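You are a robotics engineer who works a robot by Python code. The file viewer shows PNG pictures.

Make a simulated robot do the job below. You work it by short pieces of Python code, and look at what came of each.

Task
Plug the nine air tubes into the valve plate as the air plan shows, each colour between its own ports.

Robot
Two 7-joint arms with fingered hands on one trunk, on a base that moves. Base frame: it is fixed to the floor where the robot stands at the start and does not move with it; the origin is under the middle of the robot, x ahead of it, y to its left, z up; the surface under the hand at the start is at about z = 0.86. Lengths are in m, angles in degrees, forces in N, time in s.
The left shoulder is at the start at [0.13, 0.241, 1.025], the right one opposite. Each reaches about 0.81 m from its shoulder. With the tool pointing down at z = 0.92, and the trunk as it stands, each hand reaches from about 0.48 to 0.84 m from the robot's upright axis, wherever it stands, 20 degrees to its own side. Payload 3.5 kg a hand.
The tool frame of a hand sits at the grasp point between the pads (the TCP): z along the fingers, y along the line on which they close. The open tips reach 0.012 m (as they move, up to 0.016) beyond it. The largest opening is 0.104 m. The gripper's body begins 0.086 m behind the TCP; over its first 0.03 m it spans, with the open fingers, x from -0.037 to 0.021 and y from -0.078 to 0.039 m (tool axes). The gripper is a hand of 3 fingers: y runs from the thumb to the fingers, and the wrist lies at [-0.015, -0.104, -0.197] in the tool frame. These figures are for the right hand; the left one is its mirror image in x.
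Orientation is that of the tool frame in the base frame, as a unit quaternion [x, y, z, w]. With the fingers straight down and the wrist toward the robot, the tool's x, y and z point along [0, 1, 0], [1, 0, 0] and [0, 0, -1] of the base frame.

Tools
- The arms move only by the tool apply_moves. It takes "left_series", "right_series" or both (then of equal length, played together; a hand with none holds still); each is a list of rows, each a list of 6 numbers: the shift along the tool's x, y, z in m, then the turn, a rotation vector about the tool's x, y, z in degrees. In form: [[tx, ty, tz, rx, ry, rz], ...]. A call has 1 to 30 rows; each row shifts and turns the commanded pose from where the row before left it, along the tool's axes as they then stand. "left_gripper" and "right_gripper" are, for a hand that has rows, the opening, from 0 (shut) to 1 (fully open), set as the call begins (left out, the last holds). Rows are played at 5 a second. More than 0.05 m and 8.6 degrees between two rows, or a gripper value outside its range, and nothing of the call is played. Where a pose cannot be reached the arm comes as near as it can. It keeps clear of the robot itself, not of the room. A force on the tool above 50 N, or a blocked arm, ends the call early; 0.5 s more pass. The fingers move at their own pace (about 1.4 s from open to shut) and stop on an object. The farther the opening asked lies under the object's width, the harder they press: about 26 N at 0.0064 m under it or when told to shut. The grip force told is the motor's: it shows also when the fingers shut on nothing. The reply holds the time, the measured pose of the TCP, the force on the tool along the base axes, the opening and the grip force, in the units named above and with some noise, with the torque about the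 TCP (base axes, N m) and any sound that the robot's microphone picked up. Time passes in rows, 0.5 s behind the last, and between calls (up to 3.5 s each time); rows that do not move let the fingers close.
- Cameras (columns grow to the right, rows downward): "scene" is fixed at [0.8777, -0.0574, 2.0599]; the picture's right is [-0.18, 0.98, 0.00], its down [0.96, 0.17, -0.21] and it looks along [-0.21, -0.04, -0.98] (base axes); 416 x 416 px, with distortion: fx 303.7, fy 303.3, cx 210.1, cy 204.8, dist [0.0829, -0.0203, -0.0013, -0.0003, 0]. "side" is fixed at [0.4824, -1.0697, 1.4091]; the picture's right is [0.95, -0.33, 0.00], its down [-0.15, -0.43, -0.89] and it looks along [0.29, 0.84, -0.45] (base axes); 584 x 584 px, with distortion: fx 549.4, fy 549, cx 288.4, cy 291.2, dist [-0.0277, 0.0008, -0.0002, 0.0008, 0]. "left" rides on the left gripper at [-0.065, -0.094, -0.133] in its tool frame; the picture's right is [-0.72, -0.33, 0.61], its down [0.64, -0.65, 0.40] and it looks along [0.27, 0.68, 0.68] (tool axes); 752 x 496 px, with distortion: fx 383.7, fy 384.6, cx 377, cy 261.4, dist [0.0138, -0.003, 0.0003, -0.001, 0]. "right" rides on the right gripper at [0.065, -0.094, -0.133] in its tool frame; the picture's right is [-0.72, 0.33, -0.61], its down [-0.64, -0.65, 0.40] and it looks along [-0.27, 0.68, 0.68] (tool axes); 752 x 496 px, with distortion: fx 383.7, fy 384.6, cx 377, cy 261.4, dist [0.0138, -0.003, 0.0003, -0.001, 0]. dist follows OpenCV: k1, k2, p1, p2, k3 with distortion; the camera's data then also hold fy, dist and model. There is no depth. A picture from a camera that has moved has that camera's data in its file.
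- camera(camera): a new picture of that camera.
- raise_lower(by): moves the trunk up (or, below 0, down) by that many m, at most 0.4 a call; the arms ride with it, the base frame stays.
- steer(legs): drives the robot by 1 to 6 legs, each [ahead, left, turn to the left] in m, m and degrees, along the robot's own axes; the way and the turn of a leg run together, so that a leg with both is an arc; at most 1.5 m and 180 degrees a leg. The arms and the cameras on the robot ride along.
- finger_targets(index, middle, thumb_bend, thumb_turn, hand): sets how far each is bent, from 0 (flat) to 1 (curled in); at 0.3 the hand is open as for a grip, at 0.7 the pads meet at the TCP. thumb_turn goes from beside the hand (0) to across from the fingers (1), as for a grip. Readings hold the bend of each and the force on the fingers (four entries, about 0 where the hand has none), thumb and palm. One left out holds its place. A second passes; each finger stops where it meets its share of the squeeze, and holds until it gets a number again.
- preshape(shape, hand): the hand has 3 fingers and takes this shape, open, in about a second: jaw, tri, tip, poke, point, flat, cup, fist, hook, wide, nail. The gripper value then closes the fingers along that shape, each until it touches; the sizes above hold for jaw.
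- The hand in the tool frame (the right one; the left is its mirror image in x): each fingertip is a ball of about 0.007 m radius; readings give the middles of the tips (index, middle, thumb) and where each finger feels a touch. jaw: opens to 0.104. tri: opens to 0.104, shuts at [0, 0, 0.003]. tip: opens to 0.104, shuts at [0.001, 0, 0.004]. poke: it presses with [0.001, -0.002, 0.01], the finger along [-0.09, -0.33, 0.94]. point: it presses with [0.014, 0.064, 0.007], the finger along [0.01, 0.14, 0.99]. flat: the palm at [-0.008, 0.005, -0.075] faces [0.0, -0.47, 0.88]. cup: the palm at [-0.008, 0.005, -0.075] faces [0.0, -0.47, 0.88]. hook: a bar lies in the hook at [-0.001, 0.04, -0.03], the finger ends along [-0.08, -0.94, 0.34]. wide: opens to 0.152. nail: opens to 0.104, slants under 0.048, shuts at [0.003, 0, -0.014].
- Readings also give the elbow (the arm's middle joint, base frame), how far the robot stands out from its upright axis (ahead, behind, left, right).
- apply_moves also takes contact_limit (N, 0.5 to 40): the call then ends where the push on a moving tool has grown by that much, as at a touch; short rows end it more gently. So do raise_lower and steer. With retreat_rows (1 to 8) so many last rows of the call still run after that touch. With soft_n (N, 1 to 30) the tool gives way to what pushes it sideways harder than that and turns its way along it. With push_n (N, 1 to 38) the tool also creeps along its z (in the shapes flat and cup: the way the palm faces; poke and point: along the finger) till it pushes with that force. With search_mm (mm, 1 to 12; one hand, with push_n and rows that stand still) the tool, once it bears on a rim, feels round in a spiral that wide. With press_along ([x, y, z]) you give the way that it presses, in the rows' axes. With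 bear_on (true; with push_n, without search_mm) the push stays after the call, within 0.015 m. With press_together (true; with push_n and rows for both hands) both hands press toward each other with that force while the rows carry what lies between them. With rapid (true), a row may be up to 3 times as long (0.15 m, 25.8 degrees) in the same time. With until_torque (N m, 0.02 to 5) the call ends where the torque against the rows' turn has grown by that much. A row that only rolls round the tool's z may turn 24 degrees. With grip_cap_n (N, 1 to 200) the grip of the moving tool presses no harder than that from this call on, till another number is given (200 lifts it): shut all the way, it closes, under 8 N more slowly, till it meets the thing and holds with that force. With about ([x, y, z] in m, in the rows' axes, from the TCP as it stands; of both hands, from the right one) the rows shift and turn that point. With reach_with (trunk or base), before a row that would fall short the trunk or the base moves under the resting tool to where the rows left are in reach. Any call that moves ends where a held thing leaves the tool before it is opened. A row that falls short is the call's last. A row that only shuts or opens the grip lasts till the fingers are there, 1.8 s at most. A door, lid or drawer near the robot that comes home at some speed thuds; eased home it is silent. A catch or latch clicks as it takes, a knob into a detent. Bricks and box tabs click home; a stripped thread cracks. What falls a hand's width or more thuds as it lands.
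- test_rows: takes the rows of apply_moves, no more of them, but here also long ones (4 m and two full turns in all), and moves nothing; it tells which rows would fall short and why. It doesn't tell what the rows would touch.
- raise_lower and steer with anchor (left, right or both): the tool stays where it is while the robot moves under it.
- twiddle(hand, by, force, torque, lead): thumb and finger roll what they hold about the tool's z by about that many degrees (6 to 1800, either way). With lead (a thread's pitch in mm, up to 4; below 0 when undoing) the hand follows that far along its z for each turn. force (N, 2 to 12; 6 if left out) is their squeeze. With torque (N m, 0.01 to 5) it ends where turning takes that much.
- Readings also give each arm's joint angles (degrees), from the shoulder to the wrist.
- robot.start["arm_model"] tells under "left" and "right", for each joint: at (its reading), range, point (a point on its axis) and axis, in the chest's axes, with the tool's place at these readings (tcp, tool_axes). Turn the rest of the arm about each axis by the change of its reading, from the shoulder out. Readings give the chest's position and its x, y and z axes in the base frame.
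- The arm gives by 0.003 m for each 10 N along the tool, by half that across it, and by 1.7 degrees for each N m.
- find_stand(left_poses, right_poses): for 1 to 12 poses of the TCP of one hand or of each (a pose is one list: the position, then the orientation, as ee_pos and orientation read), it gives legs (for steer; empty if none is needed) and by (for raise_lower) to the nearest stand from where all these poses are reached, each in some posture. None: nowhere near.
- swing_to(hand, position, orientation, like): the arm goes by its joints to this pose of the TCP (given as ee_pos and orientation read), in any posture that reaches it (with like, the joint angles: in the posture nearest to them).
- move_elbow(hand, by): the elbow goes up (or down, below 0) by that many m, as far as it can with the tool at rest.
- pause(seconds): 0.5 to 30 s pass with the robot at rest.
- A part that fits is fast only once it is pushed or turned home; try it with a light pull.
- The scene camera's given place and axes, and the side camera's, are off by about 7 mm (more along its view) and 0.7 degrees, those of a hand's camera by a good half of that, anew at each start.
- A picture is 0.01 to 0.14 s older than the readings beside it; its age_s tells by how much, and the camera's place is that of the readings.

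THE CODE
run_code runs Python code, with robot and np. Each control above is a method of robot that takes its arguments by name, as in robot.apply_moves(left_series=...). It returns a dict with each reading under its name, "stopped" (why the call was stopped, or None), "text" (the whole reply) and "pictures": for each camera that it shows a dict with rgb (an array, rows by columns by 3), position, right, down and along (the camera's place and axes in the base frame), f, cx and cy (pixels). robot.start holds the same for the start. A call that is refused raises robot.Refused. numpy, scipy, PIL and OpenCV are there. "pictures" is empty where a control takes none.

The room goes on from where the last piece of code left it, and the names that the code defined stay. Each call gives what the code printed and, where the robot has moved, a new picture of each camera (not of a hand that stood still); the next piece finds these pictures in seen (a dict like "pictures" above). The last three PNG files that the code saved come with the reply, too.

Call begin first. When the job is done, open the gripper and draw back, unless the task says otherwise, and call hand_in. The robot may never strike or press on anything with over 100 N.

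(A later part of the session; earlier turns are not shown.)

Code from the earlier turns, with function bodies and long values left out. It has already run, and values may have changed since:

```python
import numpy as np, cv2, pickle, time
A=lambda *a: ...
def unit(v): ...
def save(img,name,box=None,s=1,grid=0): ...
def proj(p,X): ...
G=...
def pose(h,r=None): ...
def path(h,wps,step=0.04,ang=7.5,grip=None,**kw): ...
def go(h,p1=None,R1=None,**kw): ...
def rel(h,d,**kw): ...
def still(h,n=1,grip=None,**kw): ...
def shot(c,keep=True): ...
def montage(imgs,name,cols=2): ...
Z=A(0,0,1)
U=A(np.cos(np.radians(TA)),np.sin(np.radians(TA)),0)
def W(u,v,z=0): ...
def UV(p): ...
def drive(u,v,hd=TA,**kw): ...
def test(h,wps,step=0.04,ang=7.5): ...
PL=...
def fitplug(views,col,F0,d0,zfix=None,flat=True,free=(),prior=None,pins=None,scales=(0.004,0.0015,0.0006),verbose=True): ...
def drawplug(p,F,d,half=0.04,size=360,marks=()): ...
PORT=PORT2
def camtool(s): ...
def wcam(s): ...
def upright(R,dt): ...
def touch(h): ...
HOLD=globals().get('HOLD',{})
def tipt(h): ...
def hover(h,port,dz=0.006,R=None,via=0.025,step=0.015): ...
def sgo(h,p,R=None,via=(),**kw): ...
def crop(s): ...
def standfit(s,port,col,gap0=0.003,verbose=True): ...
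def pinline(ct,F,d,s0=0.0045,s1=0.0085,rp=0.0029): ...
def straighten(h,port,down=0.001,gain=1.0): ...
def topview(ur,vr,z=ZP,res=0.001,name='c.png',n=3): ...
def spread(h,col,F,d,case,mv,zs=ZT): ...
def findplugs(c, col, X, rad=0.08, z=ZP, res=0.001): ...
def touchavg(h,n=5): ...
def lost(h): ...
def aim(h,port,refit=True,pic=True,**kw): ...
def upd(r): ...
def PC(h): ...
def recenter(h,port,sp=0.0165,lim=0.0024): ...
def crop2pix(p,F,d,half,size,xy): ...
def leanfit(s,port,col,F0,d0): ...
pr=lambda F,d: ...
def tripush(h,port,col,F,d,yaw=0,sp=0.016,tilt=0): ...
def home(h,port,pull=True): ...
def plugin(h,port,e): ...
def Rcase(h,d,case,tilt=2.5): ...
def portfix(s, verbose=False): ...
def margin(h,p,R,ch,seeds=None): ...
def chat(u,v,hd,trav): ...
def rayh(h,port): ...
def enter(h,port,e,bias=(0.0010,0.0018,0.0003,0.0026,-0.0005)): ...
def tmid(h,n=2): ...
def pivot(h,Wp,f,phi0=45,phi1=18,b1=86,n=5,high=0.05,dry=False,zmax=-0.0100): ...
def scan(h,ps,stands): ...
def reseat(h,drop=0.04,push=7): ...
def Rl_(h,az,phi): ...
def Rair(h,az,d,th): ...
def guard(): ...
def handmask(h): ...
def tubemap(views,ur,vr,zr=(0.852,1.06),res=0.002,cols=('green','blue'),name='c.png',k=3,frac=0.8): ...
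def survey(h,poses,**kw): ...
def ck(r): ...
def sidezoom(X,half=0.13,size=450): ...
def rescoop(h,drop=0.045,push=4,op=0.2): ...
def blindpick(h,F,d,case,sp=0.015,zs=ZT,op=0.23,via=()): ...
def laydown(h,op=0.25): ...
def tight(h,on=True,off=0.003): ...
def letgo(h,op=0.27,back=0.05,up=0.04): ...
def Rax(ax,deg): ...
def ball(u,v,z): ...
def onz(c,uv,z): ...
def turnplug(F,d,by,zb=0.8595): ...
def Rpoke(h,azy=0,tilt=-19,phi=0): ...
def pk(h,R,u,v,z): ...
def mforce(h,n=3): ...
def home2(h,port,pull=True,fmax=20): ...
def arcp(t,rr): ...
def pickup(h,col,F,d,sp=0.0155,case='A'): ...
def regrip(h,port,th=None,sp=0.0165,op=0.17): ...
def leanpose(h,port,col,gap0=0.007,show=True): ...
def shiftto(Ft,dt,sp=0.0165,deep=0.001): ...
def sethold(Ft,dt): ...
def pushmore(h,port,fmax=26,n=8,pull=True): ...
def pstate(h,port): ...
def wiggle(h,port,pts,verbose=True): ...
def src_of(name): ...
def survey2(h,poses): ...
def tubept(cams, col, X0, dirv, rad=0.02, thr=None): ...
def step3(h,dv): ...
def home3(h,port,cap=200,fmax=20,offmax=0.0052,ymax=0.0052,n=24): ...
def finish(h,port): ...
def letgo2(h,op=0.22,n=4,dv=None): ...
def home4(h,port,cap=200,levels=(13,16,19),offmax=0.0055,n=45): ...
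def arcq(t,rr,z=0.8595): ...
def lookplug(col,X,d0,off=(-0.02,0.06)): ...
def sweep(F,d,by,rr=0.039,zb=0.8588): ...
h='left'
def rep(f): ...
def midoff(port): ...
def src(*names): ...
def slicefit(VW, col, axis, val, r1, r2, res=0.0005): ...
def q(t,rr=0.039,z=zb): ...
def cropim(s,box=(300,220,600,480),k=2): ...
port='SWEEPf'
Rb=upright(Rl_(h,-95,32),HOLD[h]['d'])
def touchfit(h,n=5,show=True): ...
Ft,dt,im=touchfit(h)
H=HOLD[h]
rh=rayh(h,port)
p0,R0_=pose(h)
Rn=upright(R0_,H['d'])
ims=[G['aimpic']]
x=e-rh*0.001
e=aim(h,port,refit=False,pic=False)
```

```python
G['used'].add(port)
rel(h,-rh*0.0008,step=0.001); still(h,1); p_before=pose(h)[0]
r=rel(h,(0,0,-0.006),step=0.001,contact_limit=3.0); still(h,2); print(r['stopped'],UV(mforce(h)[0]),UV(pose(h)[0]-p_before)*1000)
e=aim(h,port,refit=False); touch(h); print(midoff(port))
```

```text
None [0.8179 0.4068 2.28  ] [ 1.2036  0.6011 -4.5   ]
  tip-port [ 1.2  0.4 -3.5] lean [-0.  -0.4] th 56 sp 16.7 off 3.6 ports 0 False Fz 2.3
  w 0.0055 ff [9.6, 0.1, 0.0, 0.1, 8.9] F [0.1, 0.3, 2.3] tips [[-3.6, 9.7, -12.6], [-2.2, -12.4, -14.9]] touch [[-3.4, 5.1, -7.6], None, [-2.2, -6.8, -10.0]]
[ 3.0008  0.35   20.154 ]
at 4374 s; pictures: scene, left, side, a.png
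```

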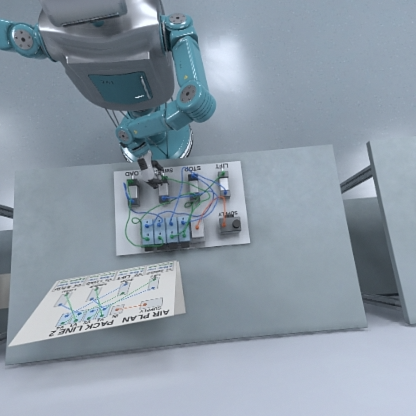

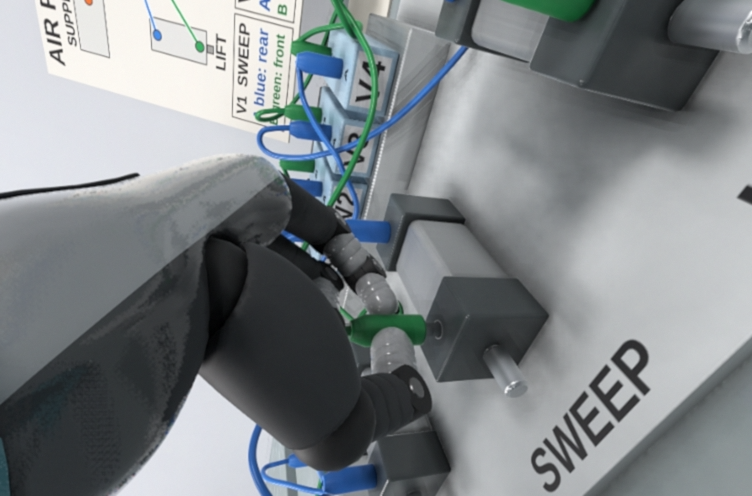

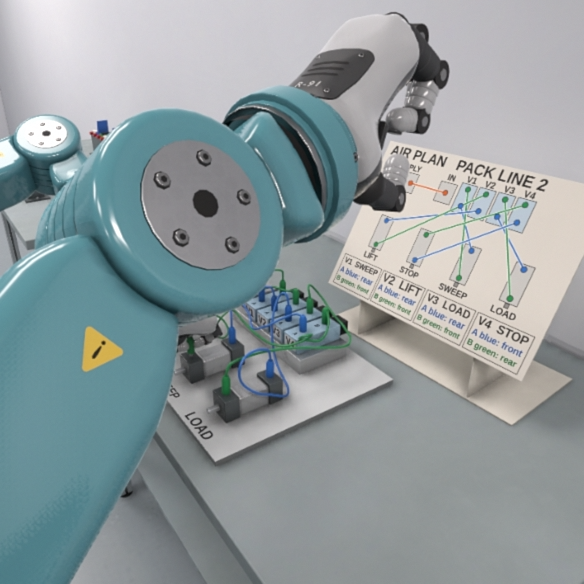

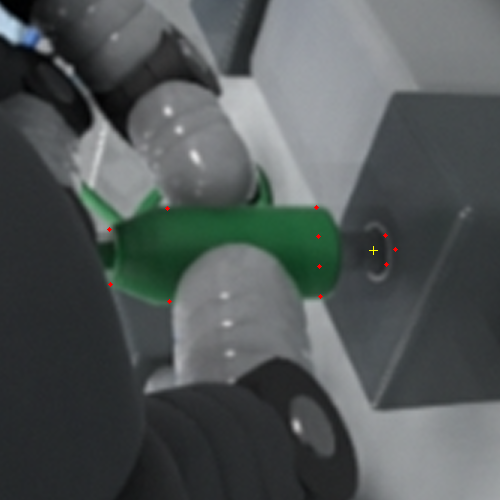

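```python
ims=[]
for i in range(4):
    f,sn=step3(h,-Z*0.0012-(U*0.0003 if i<2 else 0)); e=aim(h,port,refit=False,pic=False); ims.append(cv2.resize(G['aimpic'],(375,375),interpolation=cv2.INTER_AREA))
    print('   F',UV(f).round(1),'mid',midoff(port).round(1),G['st'][h+'_touch'])
    if f[2]>6.5 or lost(h): break
montage(ims,'a.png',4)
```

```text
tip-port [-0.3  0.1 -5.6] lean [-0.  -0.3] th 56 sp 16.7 off 3.6 ports 0 False Fz 1.8
   F [1.1 0.2 2.8] mid [ 0.5 -0.2 20.7] [[-0.0023, 0.0054, -0.0086], None, [-0.0013, -0.0067, -0.0123]]
  tip-port [-0.6 -0.6 -6.7] lean [ 0.  -0.3] th 56 sp 16.7 off 3.6 ports 0 False Fz 3.0
   F [0.8 0.2 3.2] mid [ 0.1 -1.5 19.5] [[-0.0034, 0.0051, -0.0098], None, [-0.0009, -0.0073, -0.0119]]
  tip-port [-0.1 -0.1 -6.4] lean [-0.  -0.3] th 56 sp 16.7 off 3.6 ports 0 False Fz 4.0
   F [0.7 0.4 4.7] mid [ 0.3 -1.9 19.7] [[-0.0029, 0.0053, -0.0091], None, [-0.002, -0.0077, -0.0115]]
  tip-port [-0.2 -0.5 -7.9] lean [ 0.  -0.4] th 56 sp 16.7 off 3.6 ports 0 False Fz 5.3
   F [1.5 0.4 5.7] mid [ 0.1  0.2 17.6] [[-0.0033, 0.0042, -0.0085], None, [-0.0011, -0.0074, -0.0112]]
at 4377 s; pictures: scene, left, side, a.png
```

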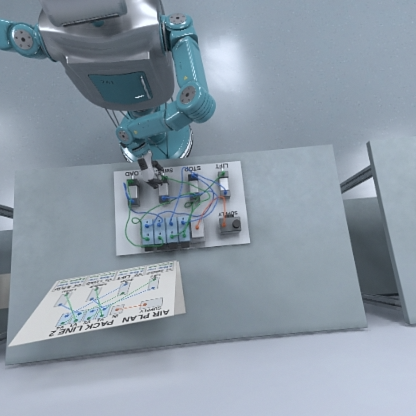

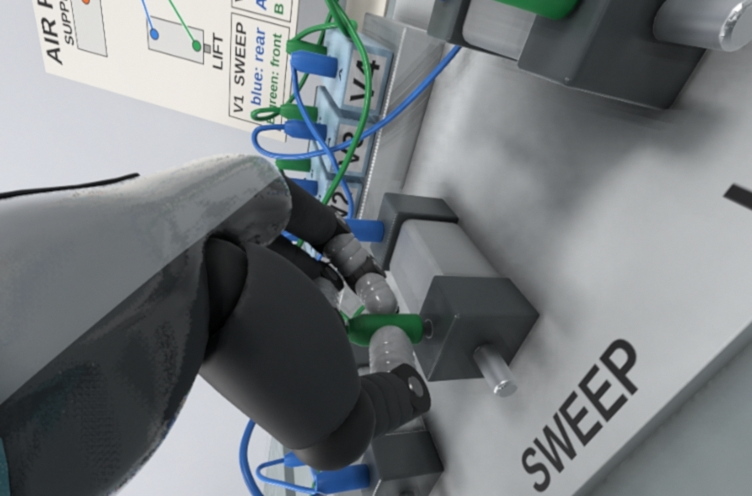

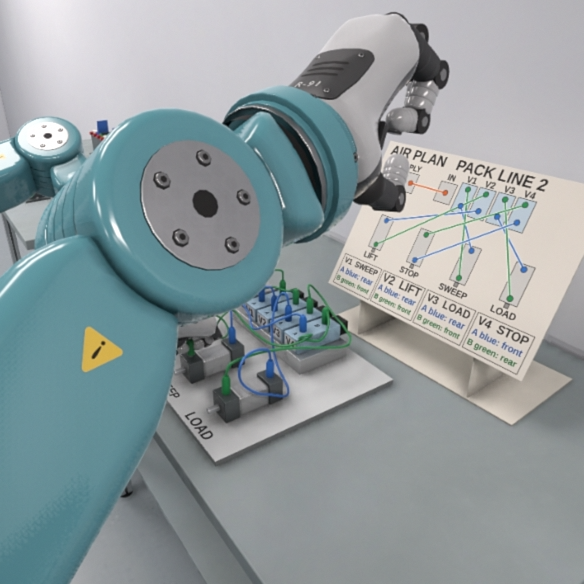

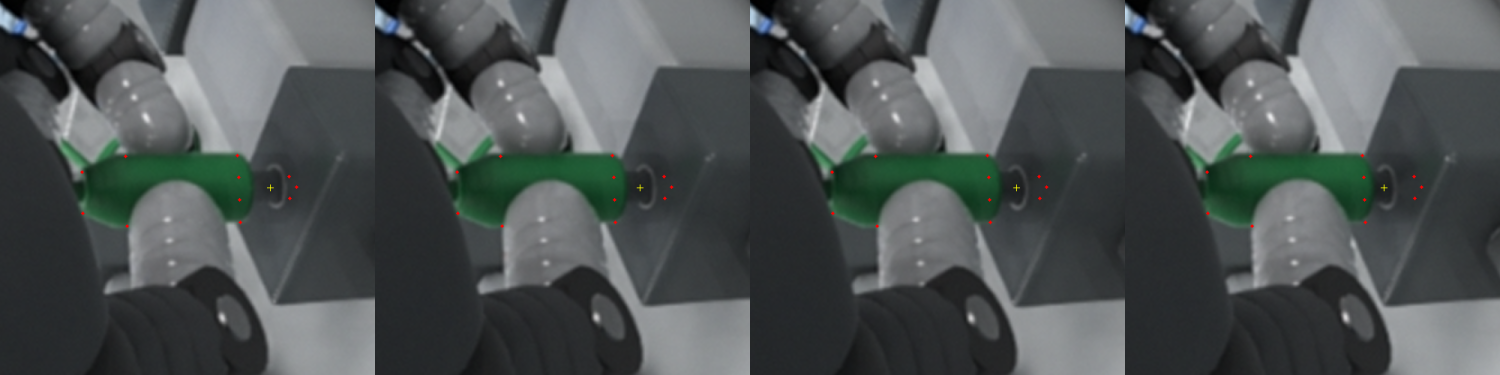

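```python
sn=home4(h,port); print(sn)
if sn: finish(h,port)
```

```text
>> heard: snap
  Fz 4.8 Fy 0.7 Fx -0.5 gap 7.0 lean [-0.  0.] sp 13.7 off 2.3 g 24 ty 0.0
  Fz 8.4 Fy 0.5 Fx 0.1 gap 5.0 lean [0. 1.] sp 13.8 off 2.5 g 24 ty 0.0
  Fz 9.5 Fy 0.0 Fx 0.1 gap 4.7 lean [0. 1.] sp 13.8 off 2.6 g 24 ty 0.0
  Fz 11.6 Fy -0.2 Fx 0.5 gap 4.3 lean [1. 2.] sp 13.9 off 2.6 g 25 ty 0.0
  Fz 9.2 Fy -0.3 Fx -0.7 gap 1.7 lean [3. 2.] sp 14.3 off 2.9 g 24 ty 0.0
True
  pull [-0.19 -1.52 -3.05]  standing: gap -0.3 mm xy [-0.5  0.2] lean [ 0.5 -1. ]
at 4390 s; pictures: scene, left, side, b.png, a.png
```

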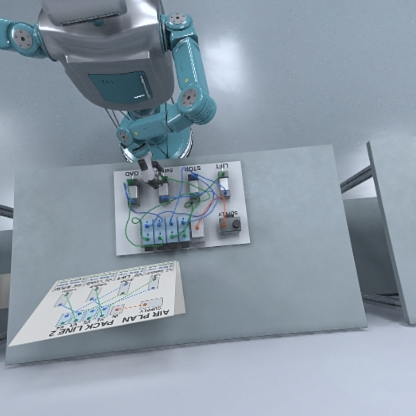

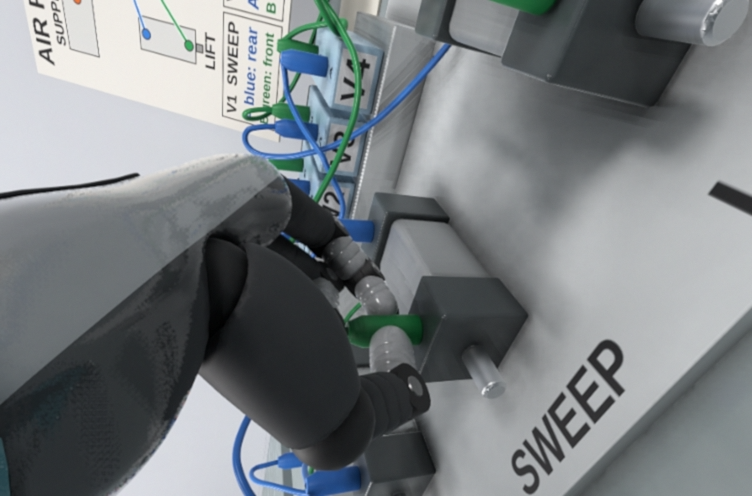

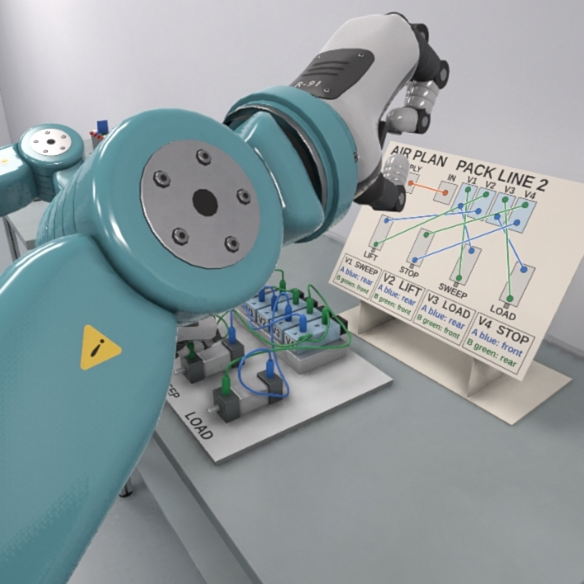

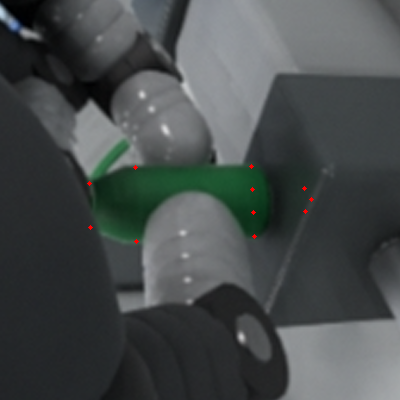

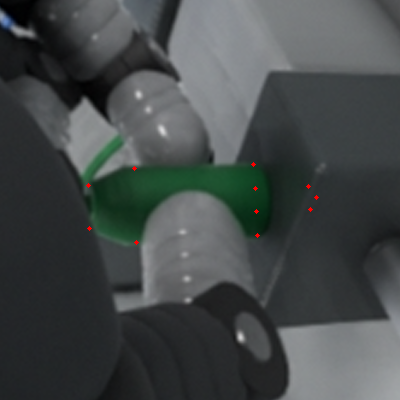

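```python
letgo2(h,op=0.17)
```

```text
[ 0.482 -0.432  0.93 ] [-0.2  0.1 -0.4]
   [ 0.484 -0.432  0.956] [ 0.1 -0.1  0.2]
   [ 0.482 -0.433  0.98 ] [-0.2  0.   0.4]
   [ 0.483 -0.433  1.004] [ 0.   0.1 -0.1]
at 4401 s; pictures: scene, left, side, a.png
```

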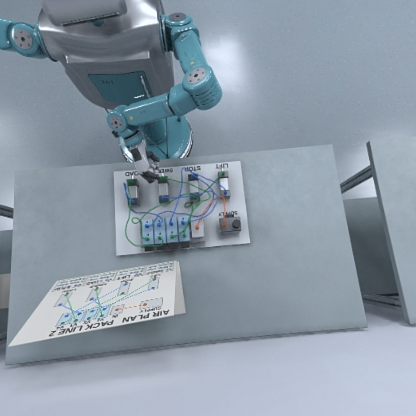

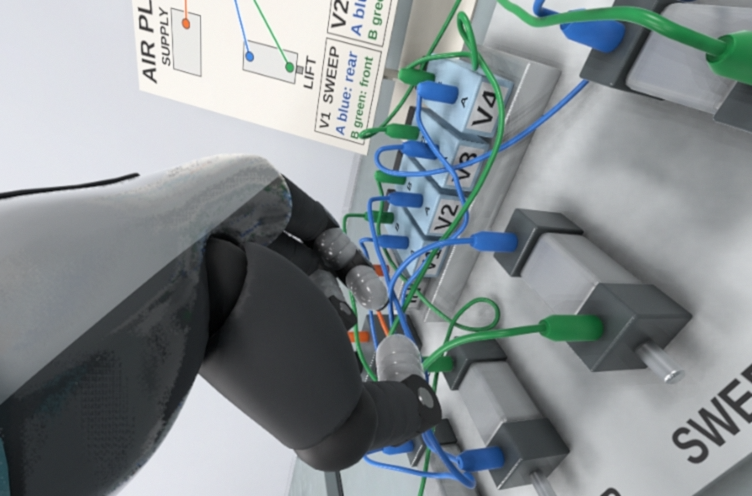

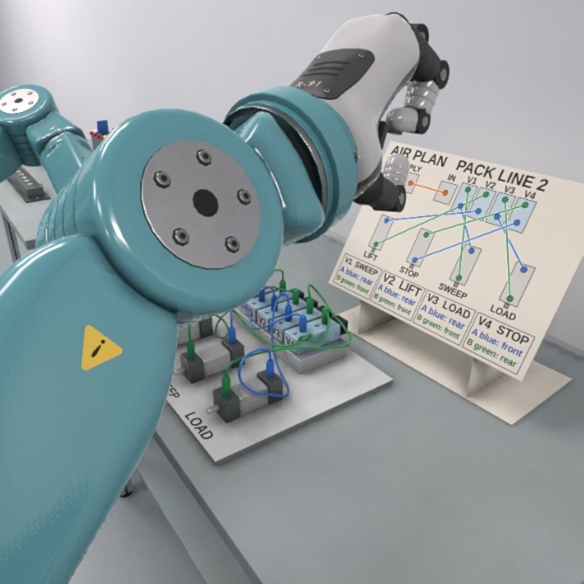

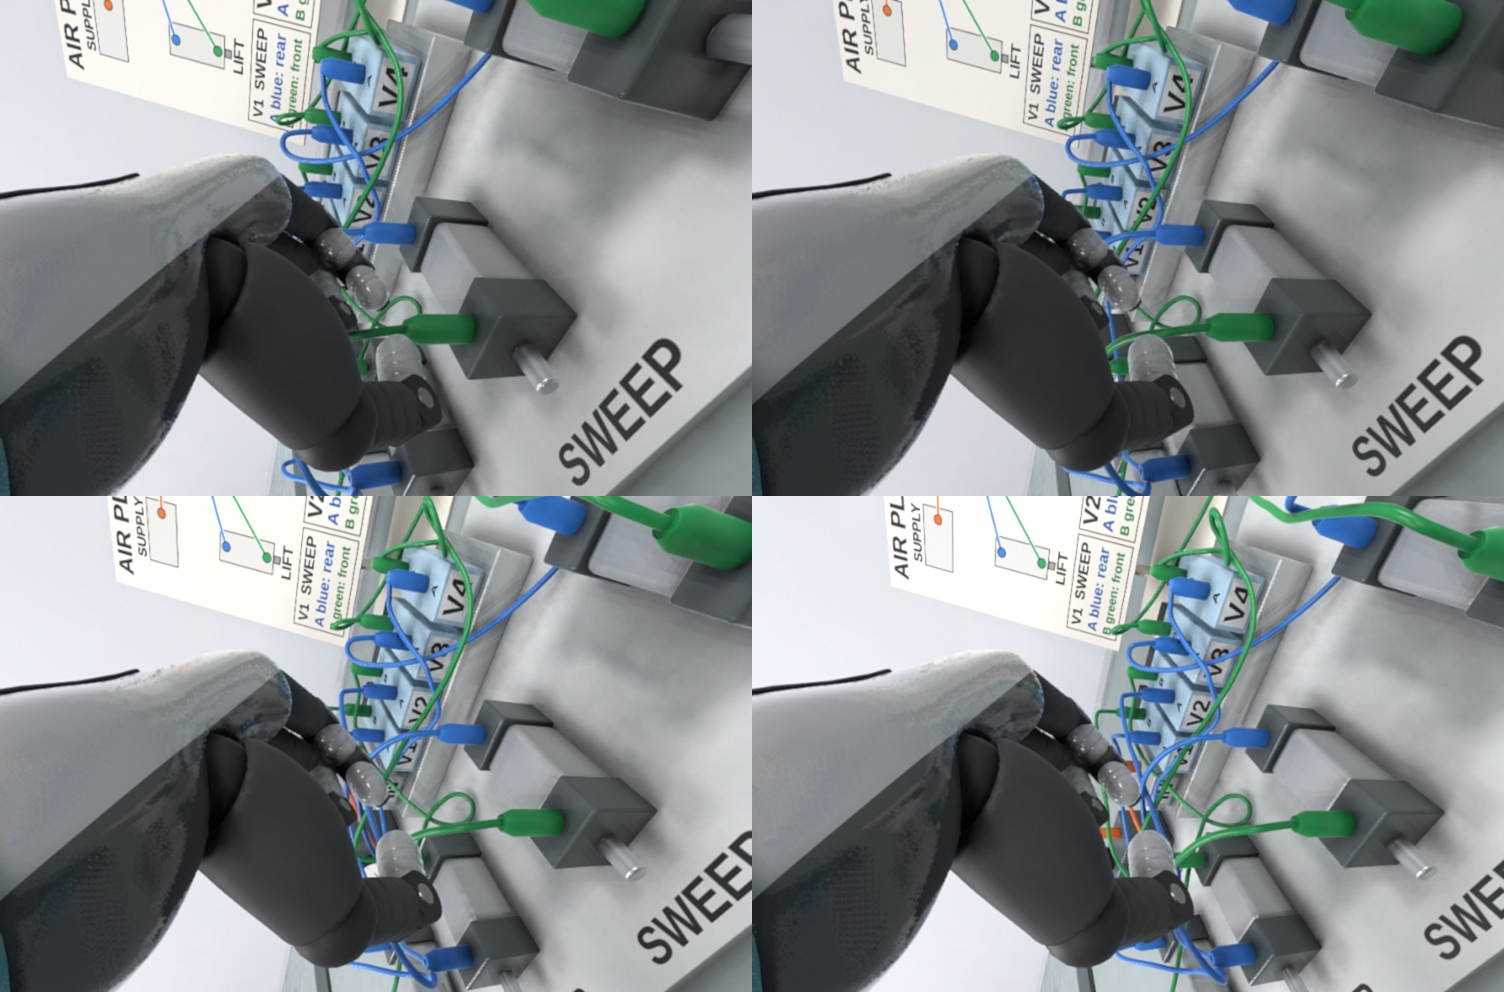

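```python
r=rel(h,Z*0.07,step=0.008,contact_limit=2.5); print(r['stopped'],mforce(h)[0])
SS=[]
def look(u,v,z,az,ph):
    wp=[(W(u,v,z),Rl_(h,az,ph))]
    if 'every row' not in test(h,wp): print('skip',(u,v,z,az,ph)); return
    path(h,wp,step=0.02,ang=6); still(h,2); s=shot(h); c=wcam(s); SS.append(c); print(len(SS)-1,'cam',UV(c['position']).round(3))
look(0.45,-0.45,1.07,-110,55)
drive(-0.04,-0.70,anchor='left')
look(0.46,-0.55,1.06,-110,60)
look(0.50,-0.62,1.06,-75,60)
for i,c in enumerate(SS[-3:]): save(c['rgb'],'abc'[i]+'.png')
```

```text
None [-0.09  0.38  0.06]
0 cam [ 0.318 -0.55   1.096]
base [-0.0395 -0.7003] 15.3
1 cam [ 0.327 -0.653  1.075]
2 cam [ 0.449 -0.78   1.075]
at 4416 s; pictures: scene, right, left, side, a.png, b.png, c.png
```

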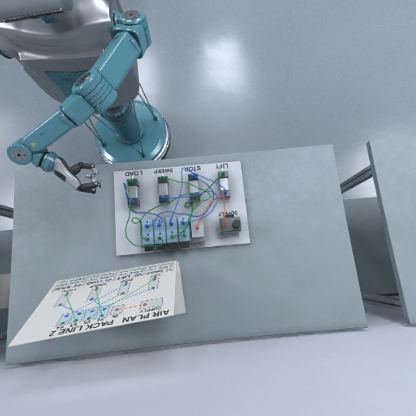

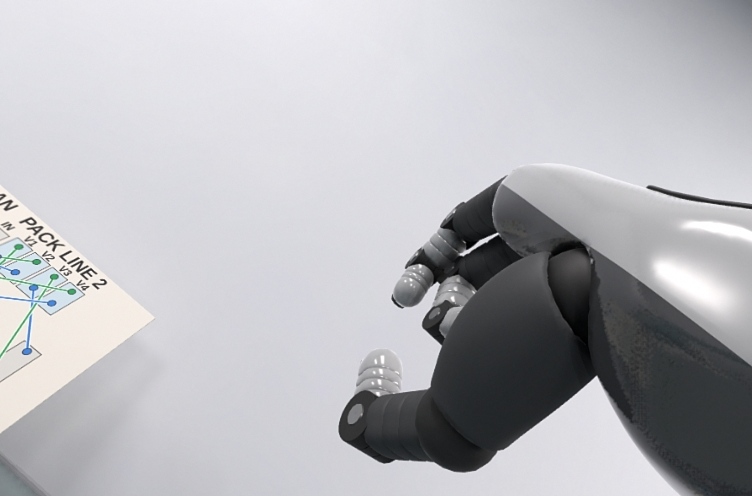

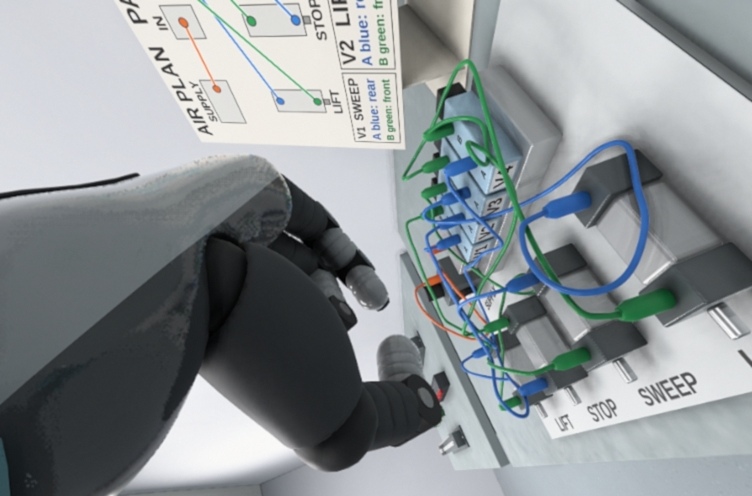

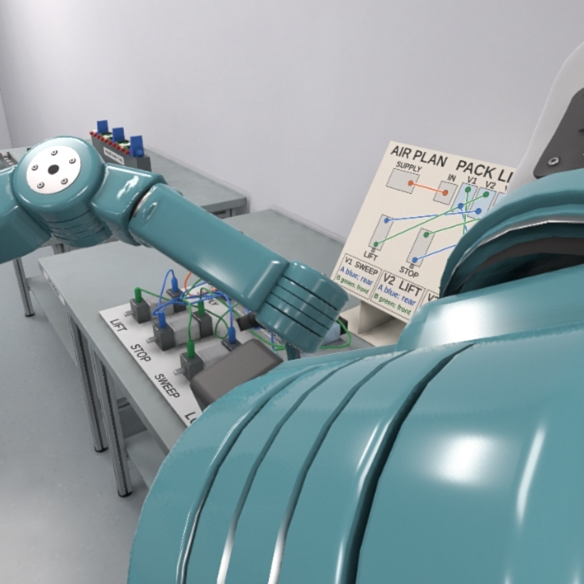

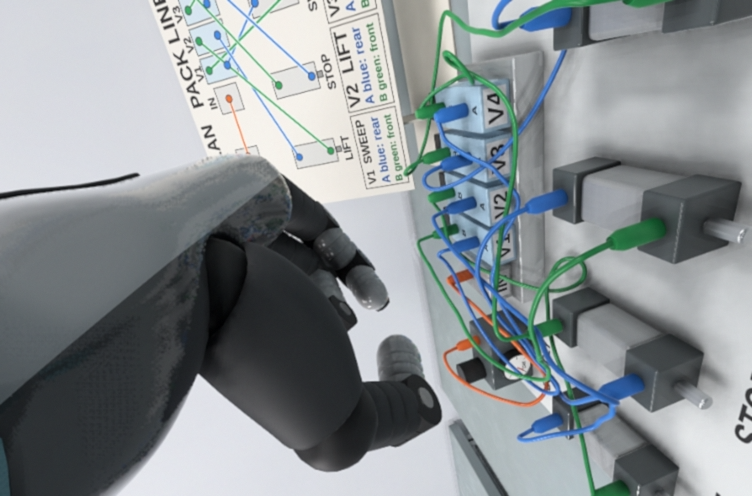

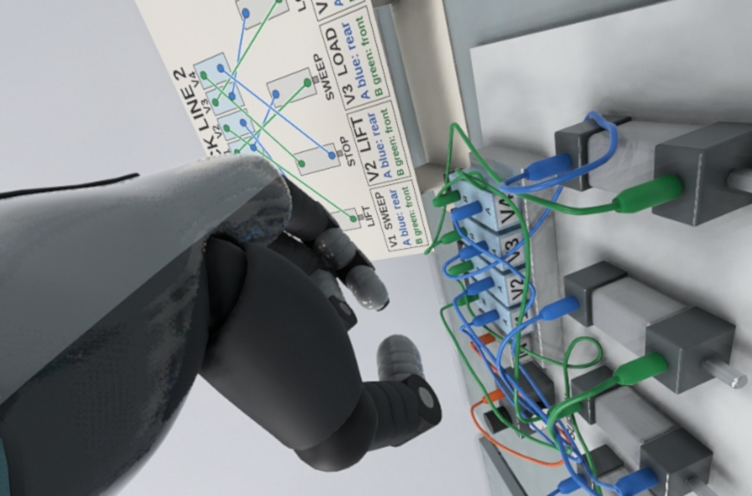

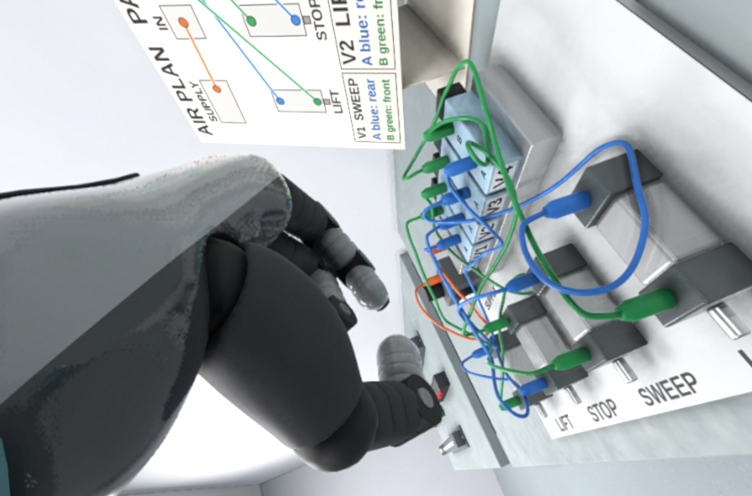

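```python
def cand(u,v,z,az,ph):
    R=Rl_(h,az,ph); p=W(u,v,z); cam=p+R@A(-0.065,-0.094,-0.133); wr=p+R@A(0.015,-0.104,-0.197)
    box=np.array([UV(p+R@A(x,y,zz)) for x in(-0.03,0.04) for y in(-0.08,0.075) for zz in(-0.13,0.012)])
    al=UV(R@A(0.27,0.68,0.68))
    print((u,v,z,az,ph),'cam',UV(cam).round(3),'look',al.round(2),'wrist',UV(wr).round(2),'box',box.min(0).round(2),box.max(0).round(2),test(h,[(p+Z*0.06,R),(p,R)])[:70].replace('\n',' '))
for c_ in [(0.53,-0.68,0.95,-75,70),(0.56,-0.68,0.95,-90,70),(0.60,-0.68,0.95,-90,70),(0.50,-0.68,0.95,-90,70)]: cand(*c_)
print({k:v for k,v in G['st'].items() if 'stand' in k or 'elbow' in k}, UV(pose('right')[0]))
```

```text
(0.53, -0.68, 0.95, -75, 70) cam [ 0.477 -0.847  0.934] look [0.47 0.88 0.02] wrist [ 0.48 -0.88  1.03] box [ 0.45 -0.83  0.92] [ 0.64 -0.64  1.03] left hand would fall short: row 2, 3, 4, 5 (row 2: joint 2, 6 at its e
(0.56, -0.68, 0.95, -90, 70) cam [ 0.466 -0.827  0.934] look [0.68 0.73 0.02] wrist [ 0.46 -0.86  1.03] box [ 0.48 -0.81  0.92] [ 0.64 -0.66  1.03] left hand would fall short: row 3, 4, 5 (row 3: joint 2, 6 at its end 
(0.6, -0.68, 0.95, -90, 70) cam [ 0.506 -0.827  0.934] look [0.68 0.73 0.02] wrist [ 0.5  -0.86  1.03] box [ 0.52 -0.81  0.92] [ 0.68 -0.66  1.03] left hand would fall short: row 3, 4, 5, 6 (row 3: joint 2, 6 at its e
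(0.5, -0.68, 0.95, -90, 70) cam [ 0.406 -0.827  0.934] look [0.68 0.73 0.02] wrist [ 0.4  -0.86  1.03] box [ 0.42 -0.81  0.92] [ 0.58 -0.66  1.03] left hand would fall short: row 3, 5 (row 3: joint 2, 6 at its end (1 
{'left_elbow': [0.4506, -0.4674, 1.2422], 'right_elbow': [0.3237, -1.1919, 1.2098], 'stands out': [0.608, 0.24, 0.306, 0.605]} [ 0.4303 -1.0619  1.3395]
at 4416 s; pictures: scene, side
```

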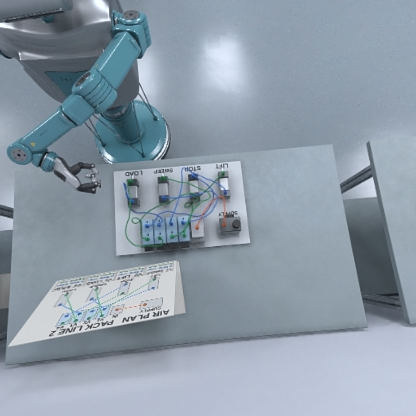

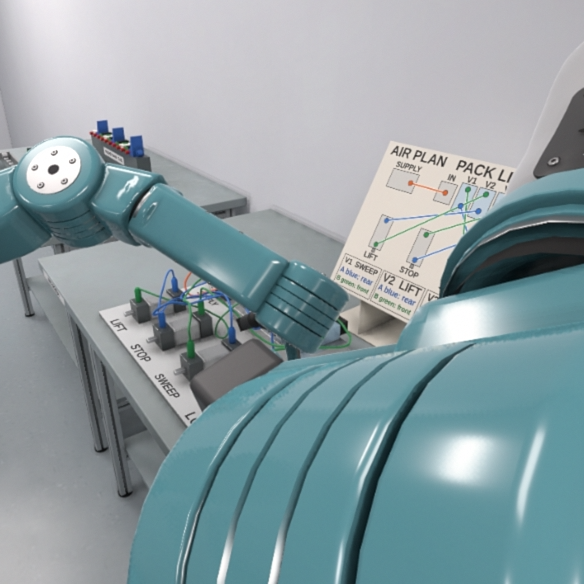

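```python
sgo(h,W(0.46,-0.52,1.10),Rl_(h,-120,60),step=0.025,ang=6)
drive(-0.16,-0.60)
print(UV(pose(h)[0]))
for c_ in [(0.37,-0.56,0.95,-135,65),(0.37,-0.50,0.95,-135,65),(0.37,-0.42,0.95,-135,65),(0.37,-0.30,0.95,-135,65),(0.37,-0.50,0.97,-135,55)]: cand(*c_)
```

```text
base [-0.1607 -0.604 ] 15.5
[ 0.3405 -0.4185  1.0991]
(0.37, -0.56, 0.95, -135, 65) cam [ 0.199 -0.598  0.947] look [ 1.    0.04 -0.04] wrist [ 0.17 -0.61  1.05] box [ 0.22 -0.71  0.92] [ 0.44 -0.48  1.04] every row is in reach left fingertips at the last pose, as now bent (b
(0.37, -0.5, 0.95, -135, 65) cam [ 0.199 -0.538  0.947] look [ 1.    0.04 -0.04] wrist [ 0.17 -0.55  1.05] box [ 0.22 -0.65  0.92] [ 0.44 -0.42  1.04] every row is in reach left fingertips at the last pose, as now bent (b
(0.37, -0.42, 0.95, -135, 65) cam [ 0.199 -0.458  0.947] look [ 1.    0.04 -0.04] wrist [ 0.17 -0.47  1.05] box [ 0.22 -0.57  0.92] [ 0.44 -0.34  1.04] every row is in reach left fingertips at the last pose, as now bent (b
(0.37, -0.3, 0.95, -135, 65) cam [ 0.199 -0.338  0.947] look [ 1.    0.04 -0.04] wrist [ 0.17 -0.35  1.05] box [ 0.22 -0.45  0.92] [ 0.44 -0.22  1.04] every row is in reach left fingertips at the last pose, as now bent (b
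(0.37, -0.5, 0.97, -135, 55) cam [ 0.2   -0.537  0.993] look [ 0.98  0.02 -0.17] wrist [ 0.19 -0.53  1.1 ] box [ 0.23 -0.64  0.94] [ 0.45 -0.42  1.08] every row is in reach left fingertips at the last pose, as now bent (b
at 4420 s; pictures: scene, right, left, side
```

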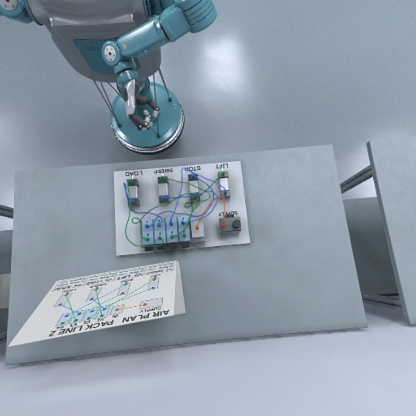

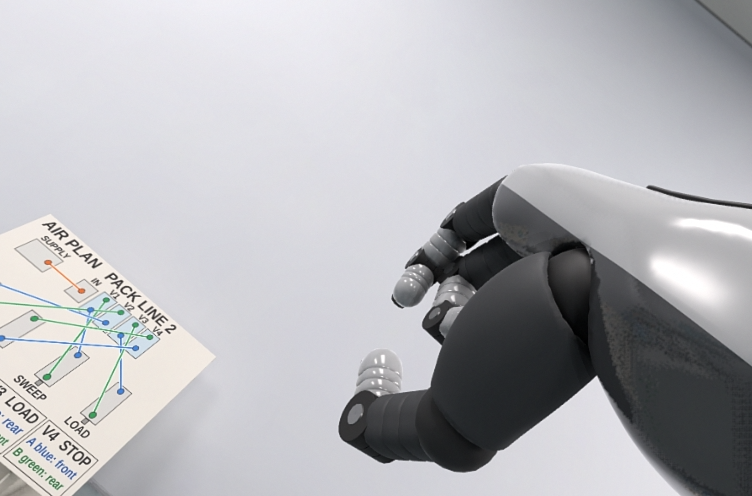

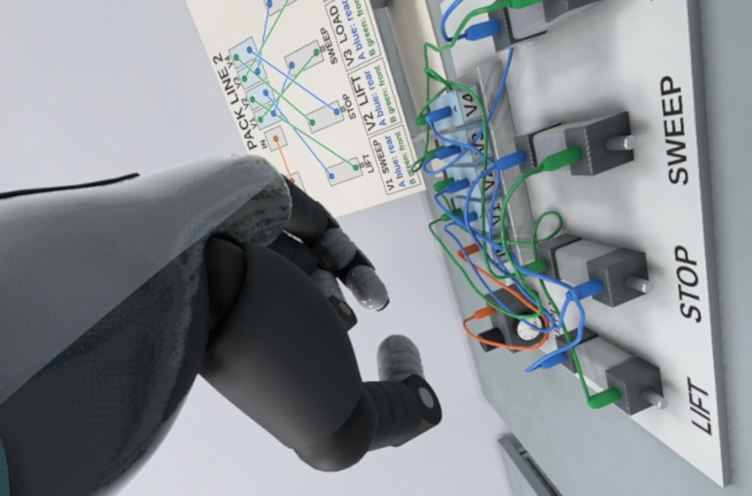

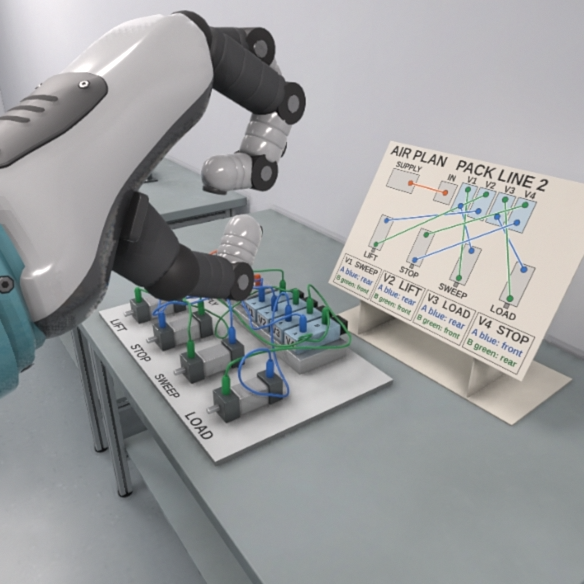

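```python
COL={'SUP':'orange','IN':'orange','V1A':'blue','V2A':'blue','V3A':'blue','V4A':'blue','V1B':'green','V2B':'green','V3B':'green','V4B':'green','SWEEPr':'blue','LIFTr':'blue','LOADr':'blue','STOPf':'blue','SWEEPf':'green','LIFTf':'green','LOADf':'green','STOPr':'green'}
LV=[]
def look2(u,v,z,az,ph,n=3):
    wp=[(W(u,v,z),Rl_(h,az,ph))]
    if 'every row' not in test(h,wp): print('skip',(u,v,z,az,ph)); return
    path(h,wp,step=0.02,ang=6); still(h,3); ss=[shot(h) for _ in range(n)]; c=wcam(ss[-1]); c['rgb']=np.mean([s['rgb'] for s in ss],0).astype(np.uint8); LV.append(c); print(len(LV)-1,'cam',UV(c['position']).round(3),mforce(h)[0])
def plugview(c,port,half=0.022,size=200):
    X=PORT[port]; r=X-c['position']; t=unit(np.cross(r,Z)); g=np.linspace(-half,half,size); a,b=np.meshgrid(g,-g)
    P=X+Z*0.012+a[...,None]*t+b[...,None]*Z; uv=proj(c,P.reshape(-1,3)).astype(np.float32).reshape(size,size,2)
    im=cv2.remap(c['rgb'],uv[...,0],uv[...,1],cv2.INTER_CUBIC); im=np.clip(255*(im/255.)**0.7,0,255).astype(np.uint8)
    cv2.putText(im,port,(3,14),0,0.5,(255,0,0),1); return im
look2(0.36,-0.56,0.96,-135,70)
look2(0.36,-0.44,0.96,-135,70)
look2(0.36,-0.32,0.96,-135,70)
look2(0.36,-0.18,0.96,-135,70)
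cyl=['LIFTf','LIFTr','STOPf','STOPr','SWEEPf','SWEEPr','LOADf','LOADr']
montage([plugview(c,p_,size=180) for c in LV for p_ in cyl],'a.png',8)
save(np.ascontiguousarray(np.rot90(LV[1]['rgb'],-1)),'b.png')
```

```text
0 cam [ 0.197 -0.597  0.951] [-0.27  0.01  0.21]
  off target left 0.0042 0.2
1 cam [ 0.194 -0.478  0.947] [-0.09 -0.29 -0.04]
2 cam [ 0.199 -0.357  0.948] [-0.09 -0.09 -0.32]
3 cam [ 0.196 -0.216  0.948] [-0.09 -0.28  0.35]
at 4434 s; pictures: scene, left, side, a.png, b.png
```

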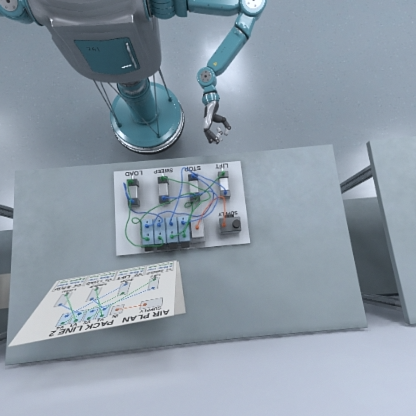

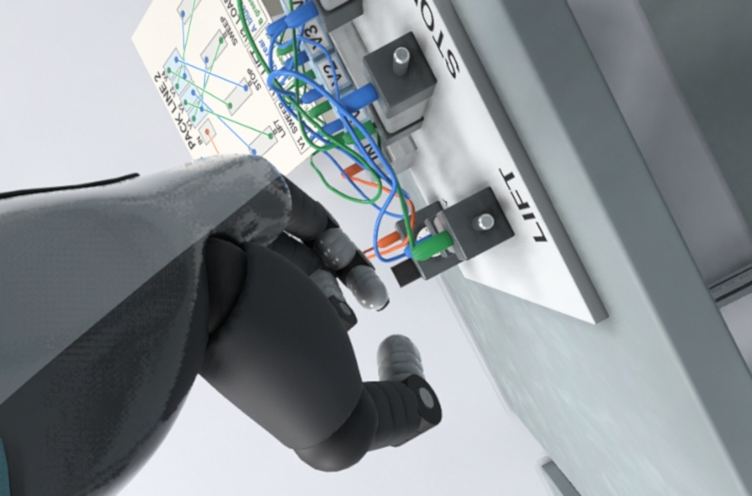

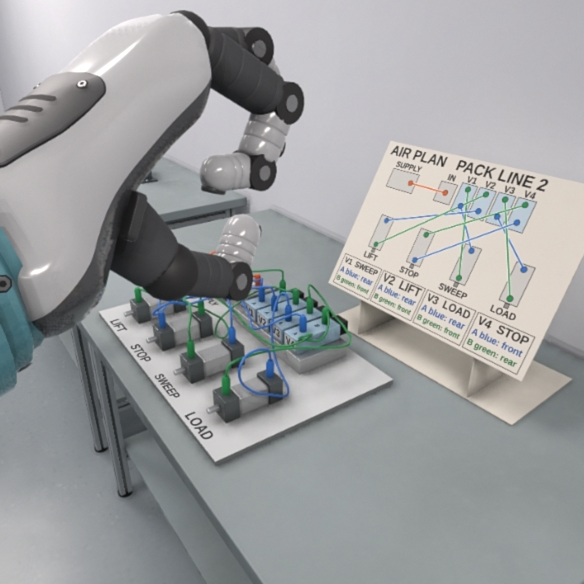

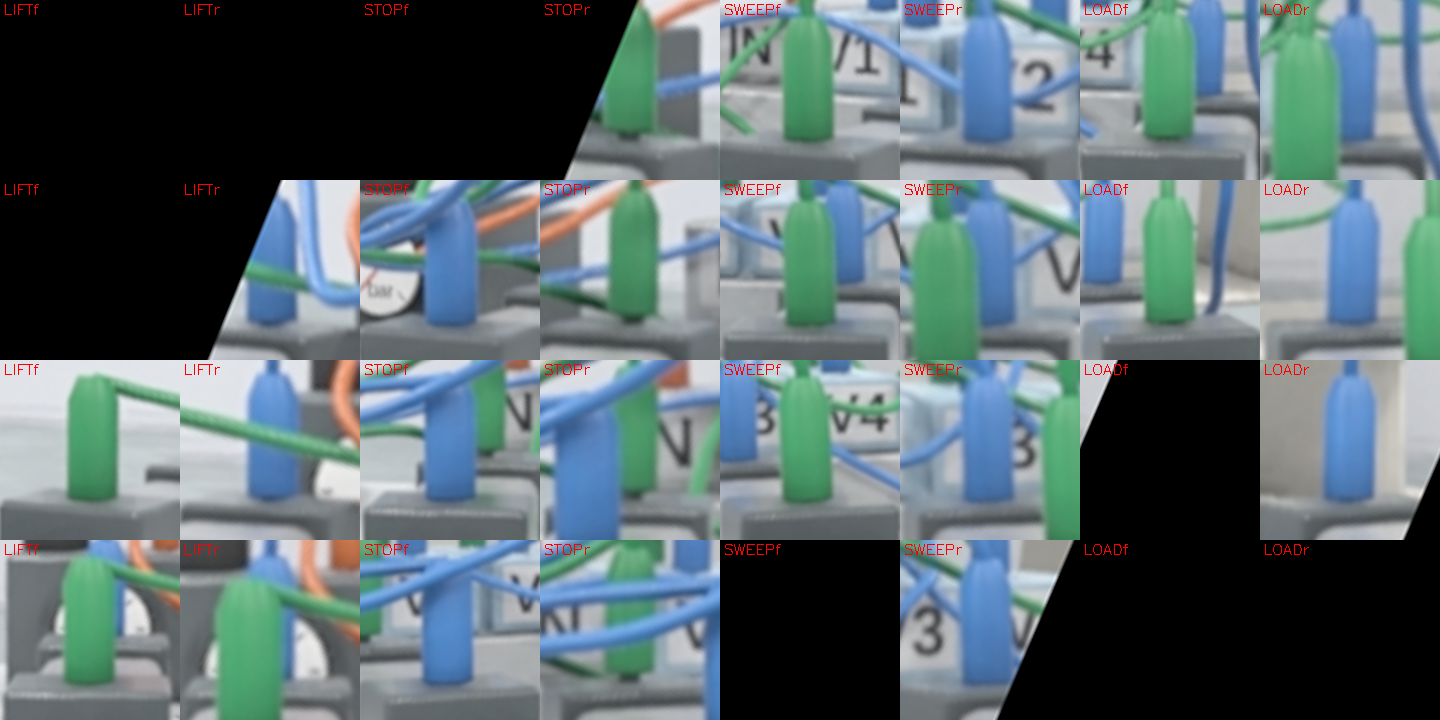

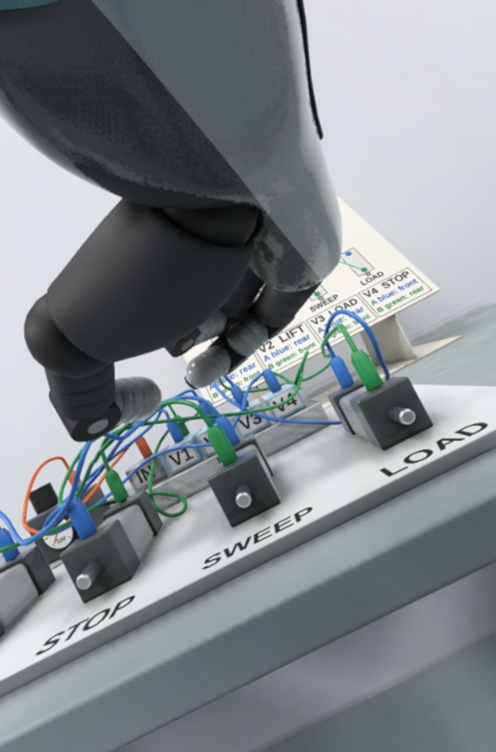

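```python
LV0=LV; LV=[]
look2(0.36,-0.24,0.935,-135,76)
look2(0.36,-0.38,0.935,-135,76)
look2(0.36,-0.47,0.935,-135,76)
montage([plugview(c,p_,half=0.02,size=180) for c in LV for p_ in cyl],'a.png',8)
val=['SUP','IN','V1A','V2A','V3A','V4A','V1B','V2B','V3B','V4B']
montage([plugview(c,p_,half=0.022,size=150) for c in LV0+LV for p_ in val],'b.png',10)
```

```text
0 cam [ 0.198 -0.275  0.909] [-0.05 -0.22 -0.1 ]
1 cam [ 0.195 -0.418  0.91 ] [ 0.21  0.26 -0.04]
2 cam [ 0.199 -0.506  0.91 ] [ 0.11 -0.24 -0.14]
at 4443 s; pictures: scene, left, side, a.png, b.png
```

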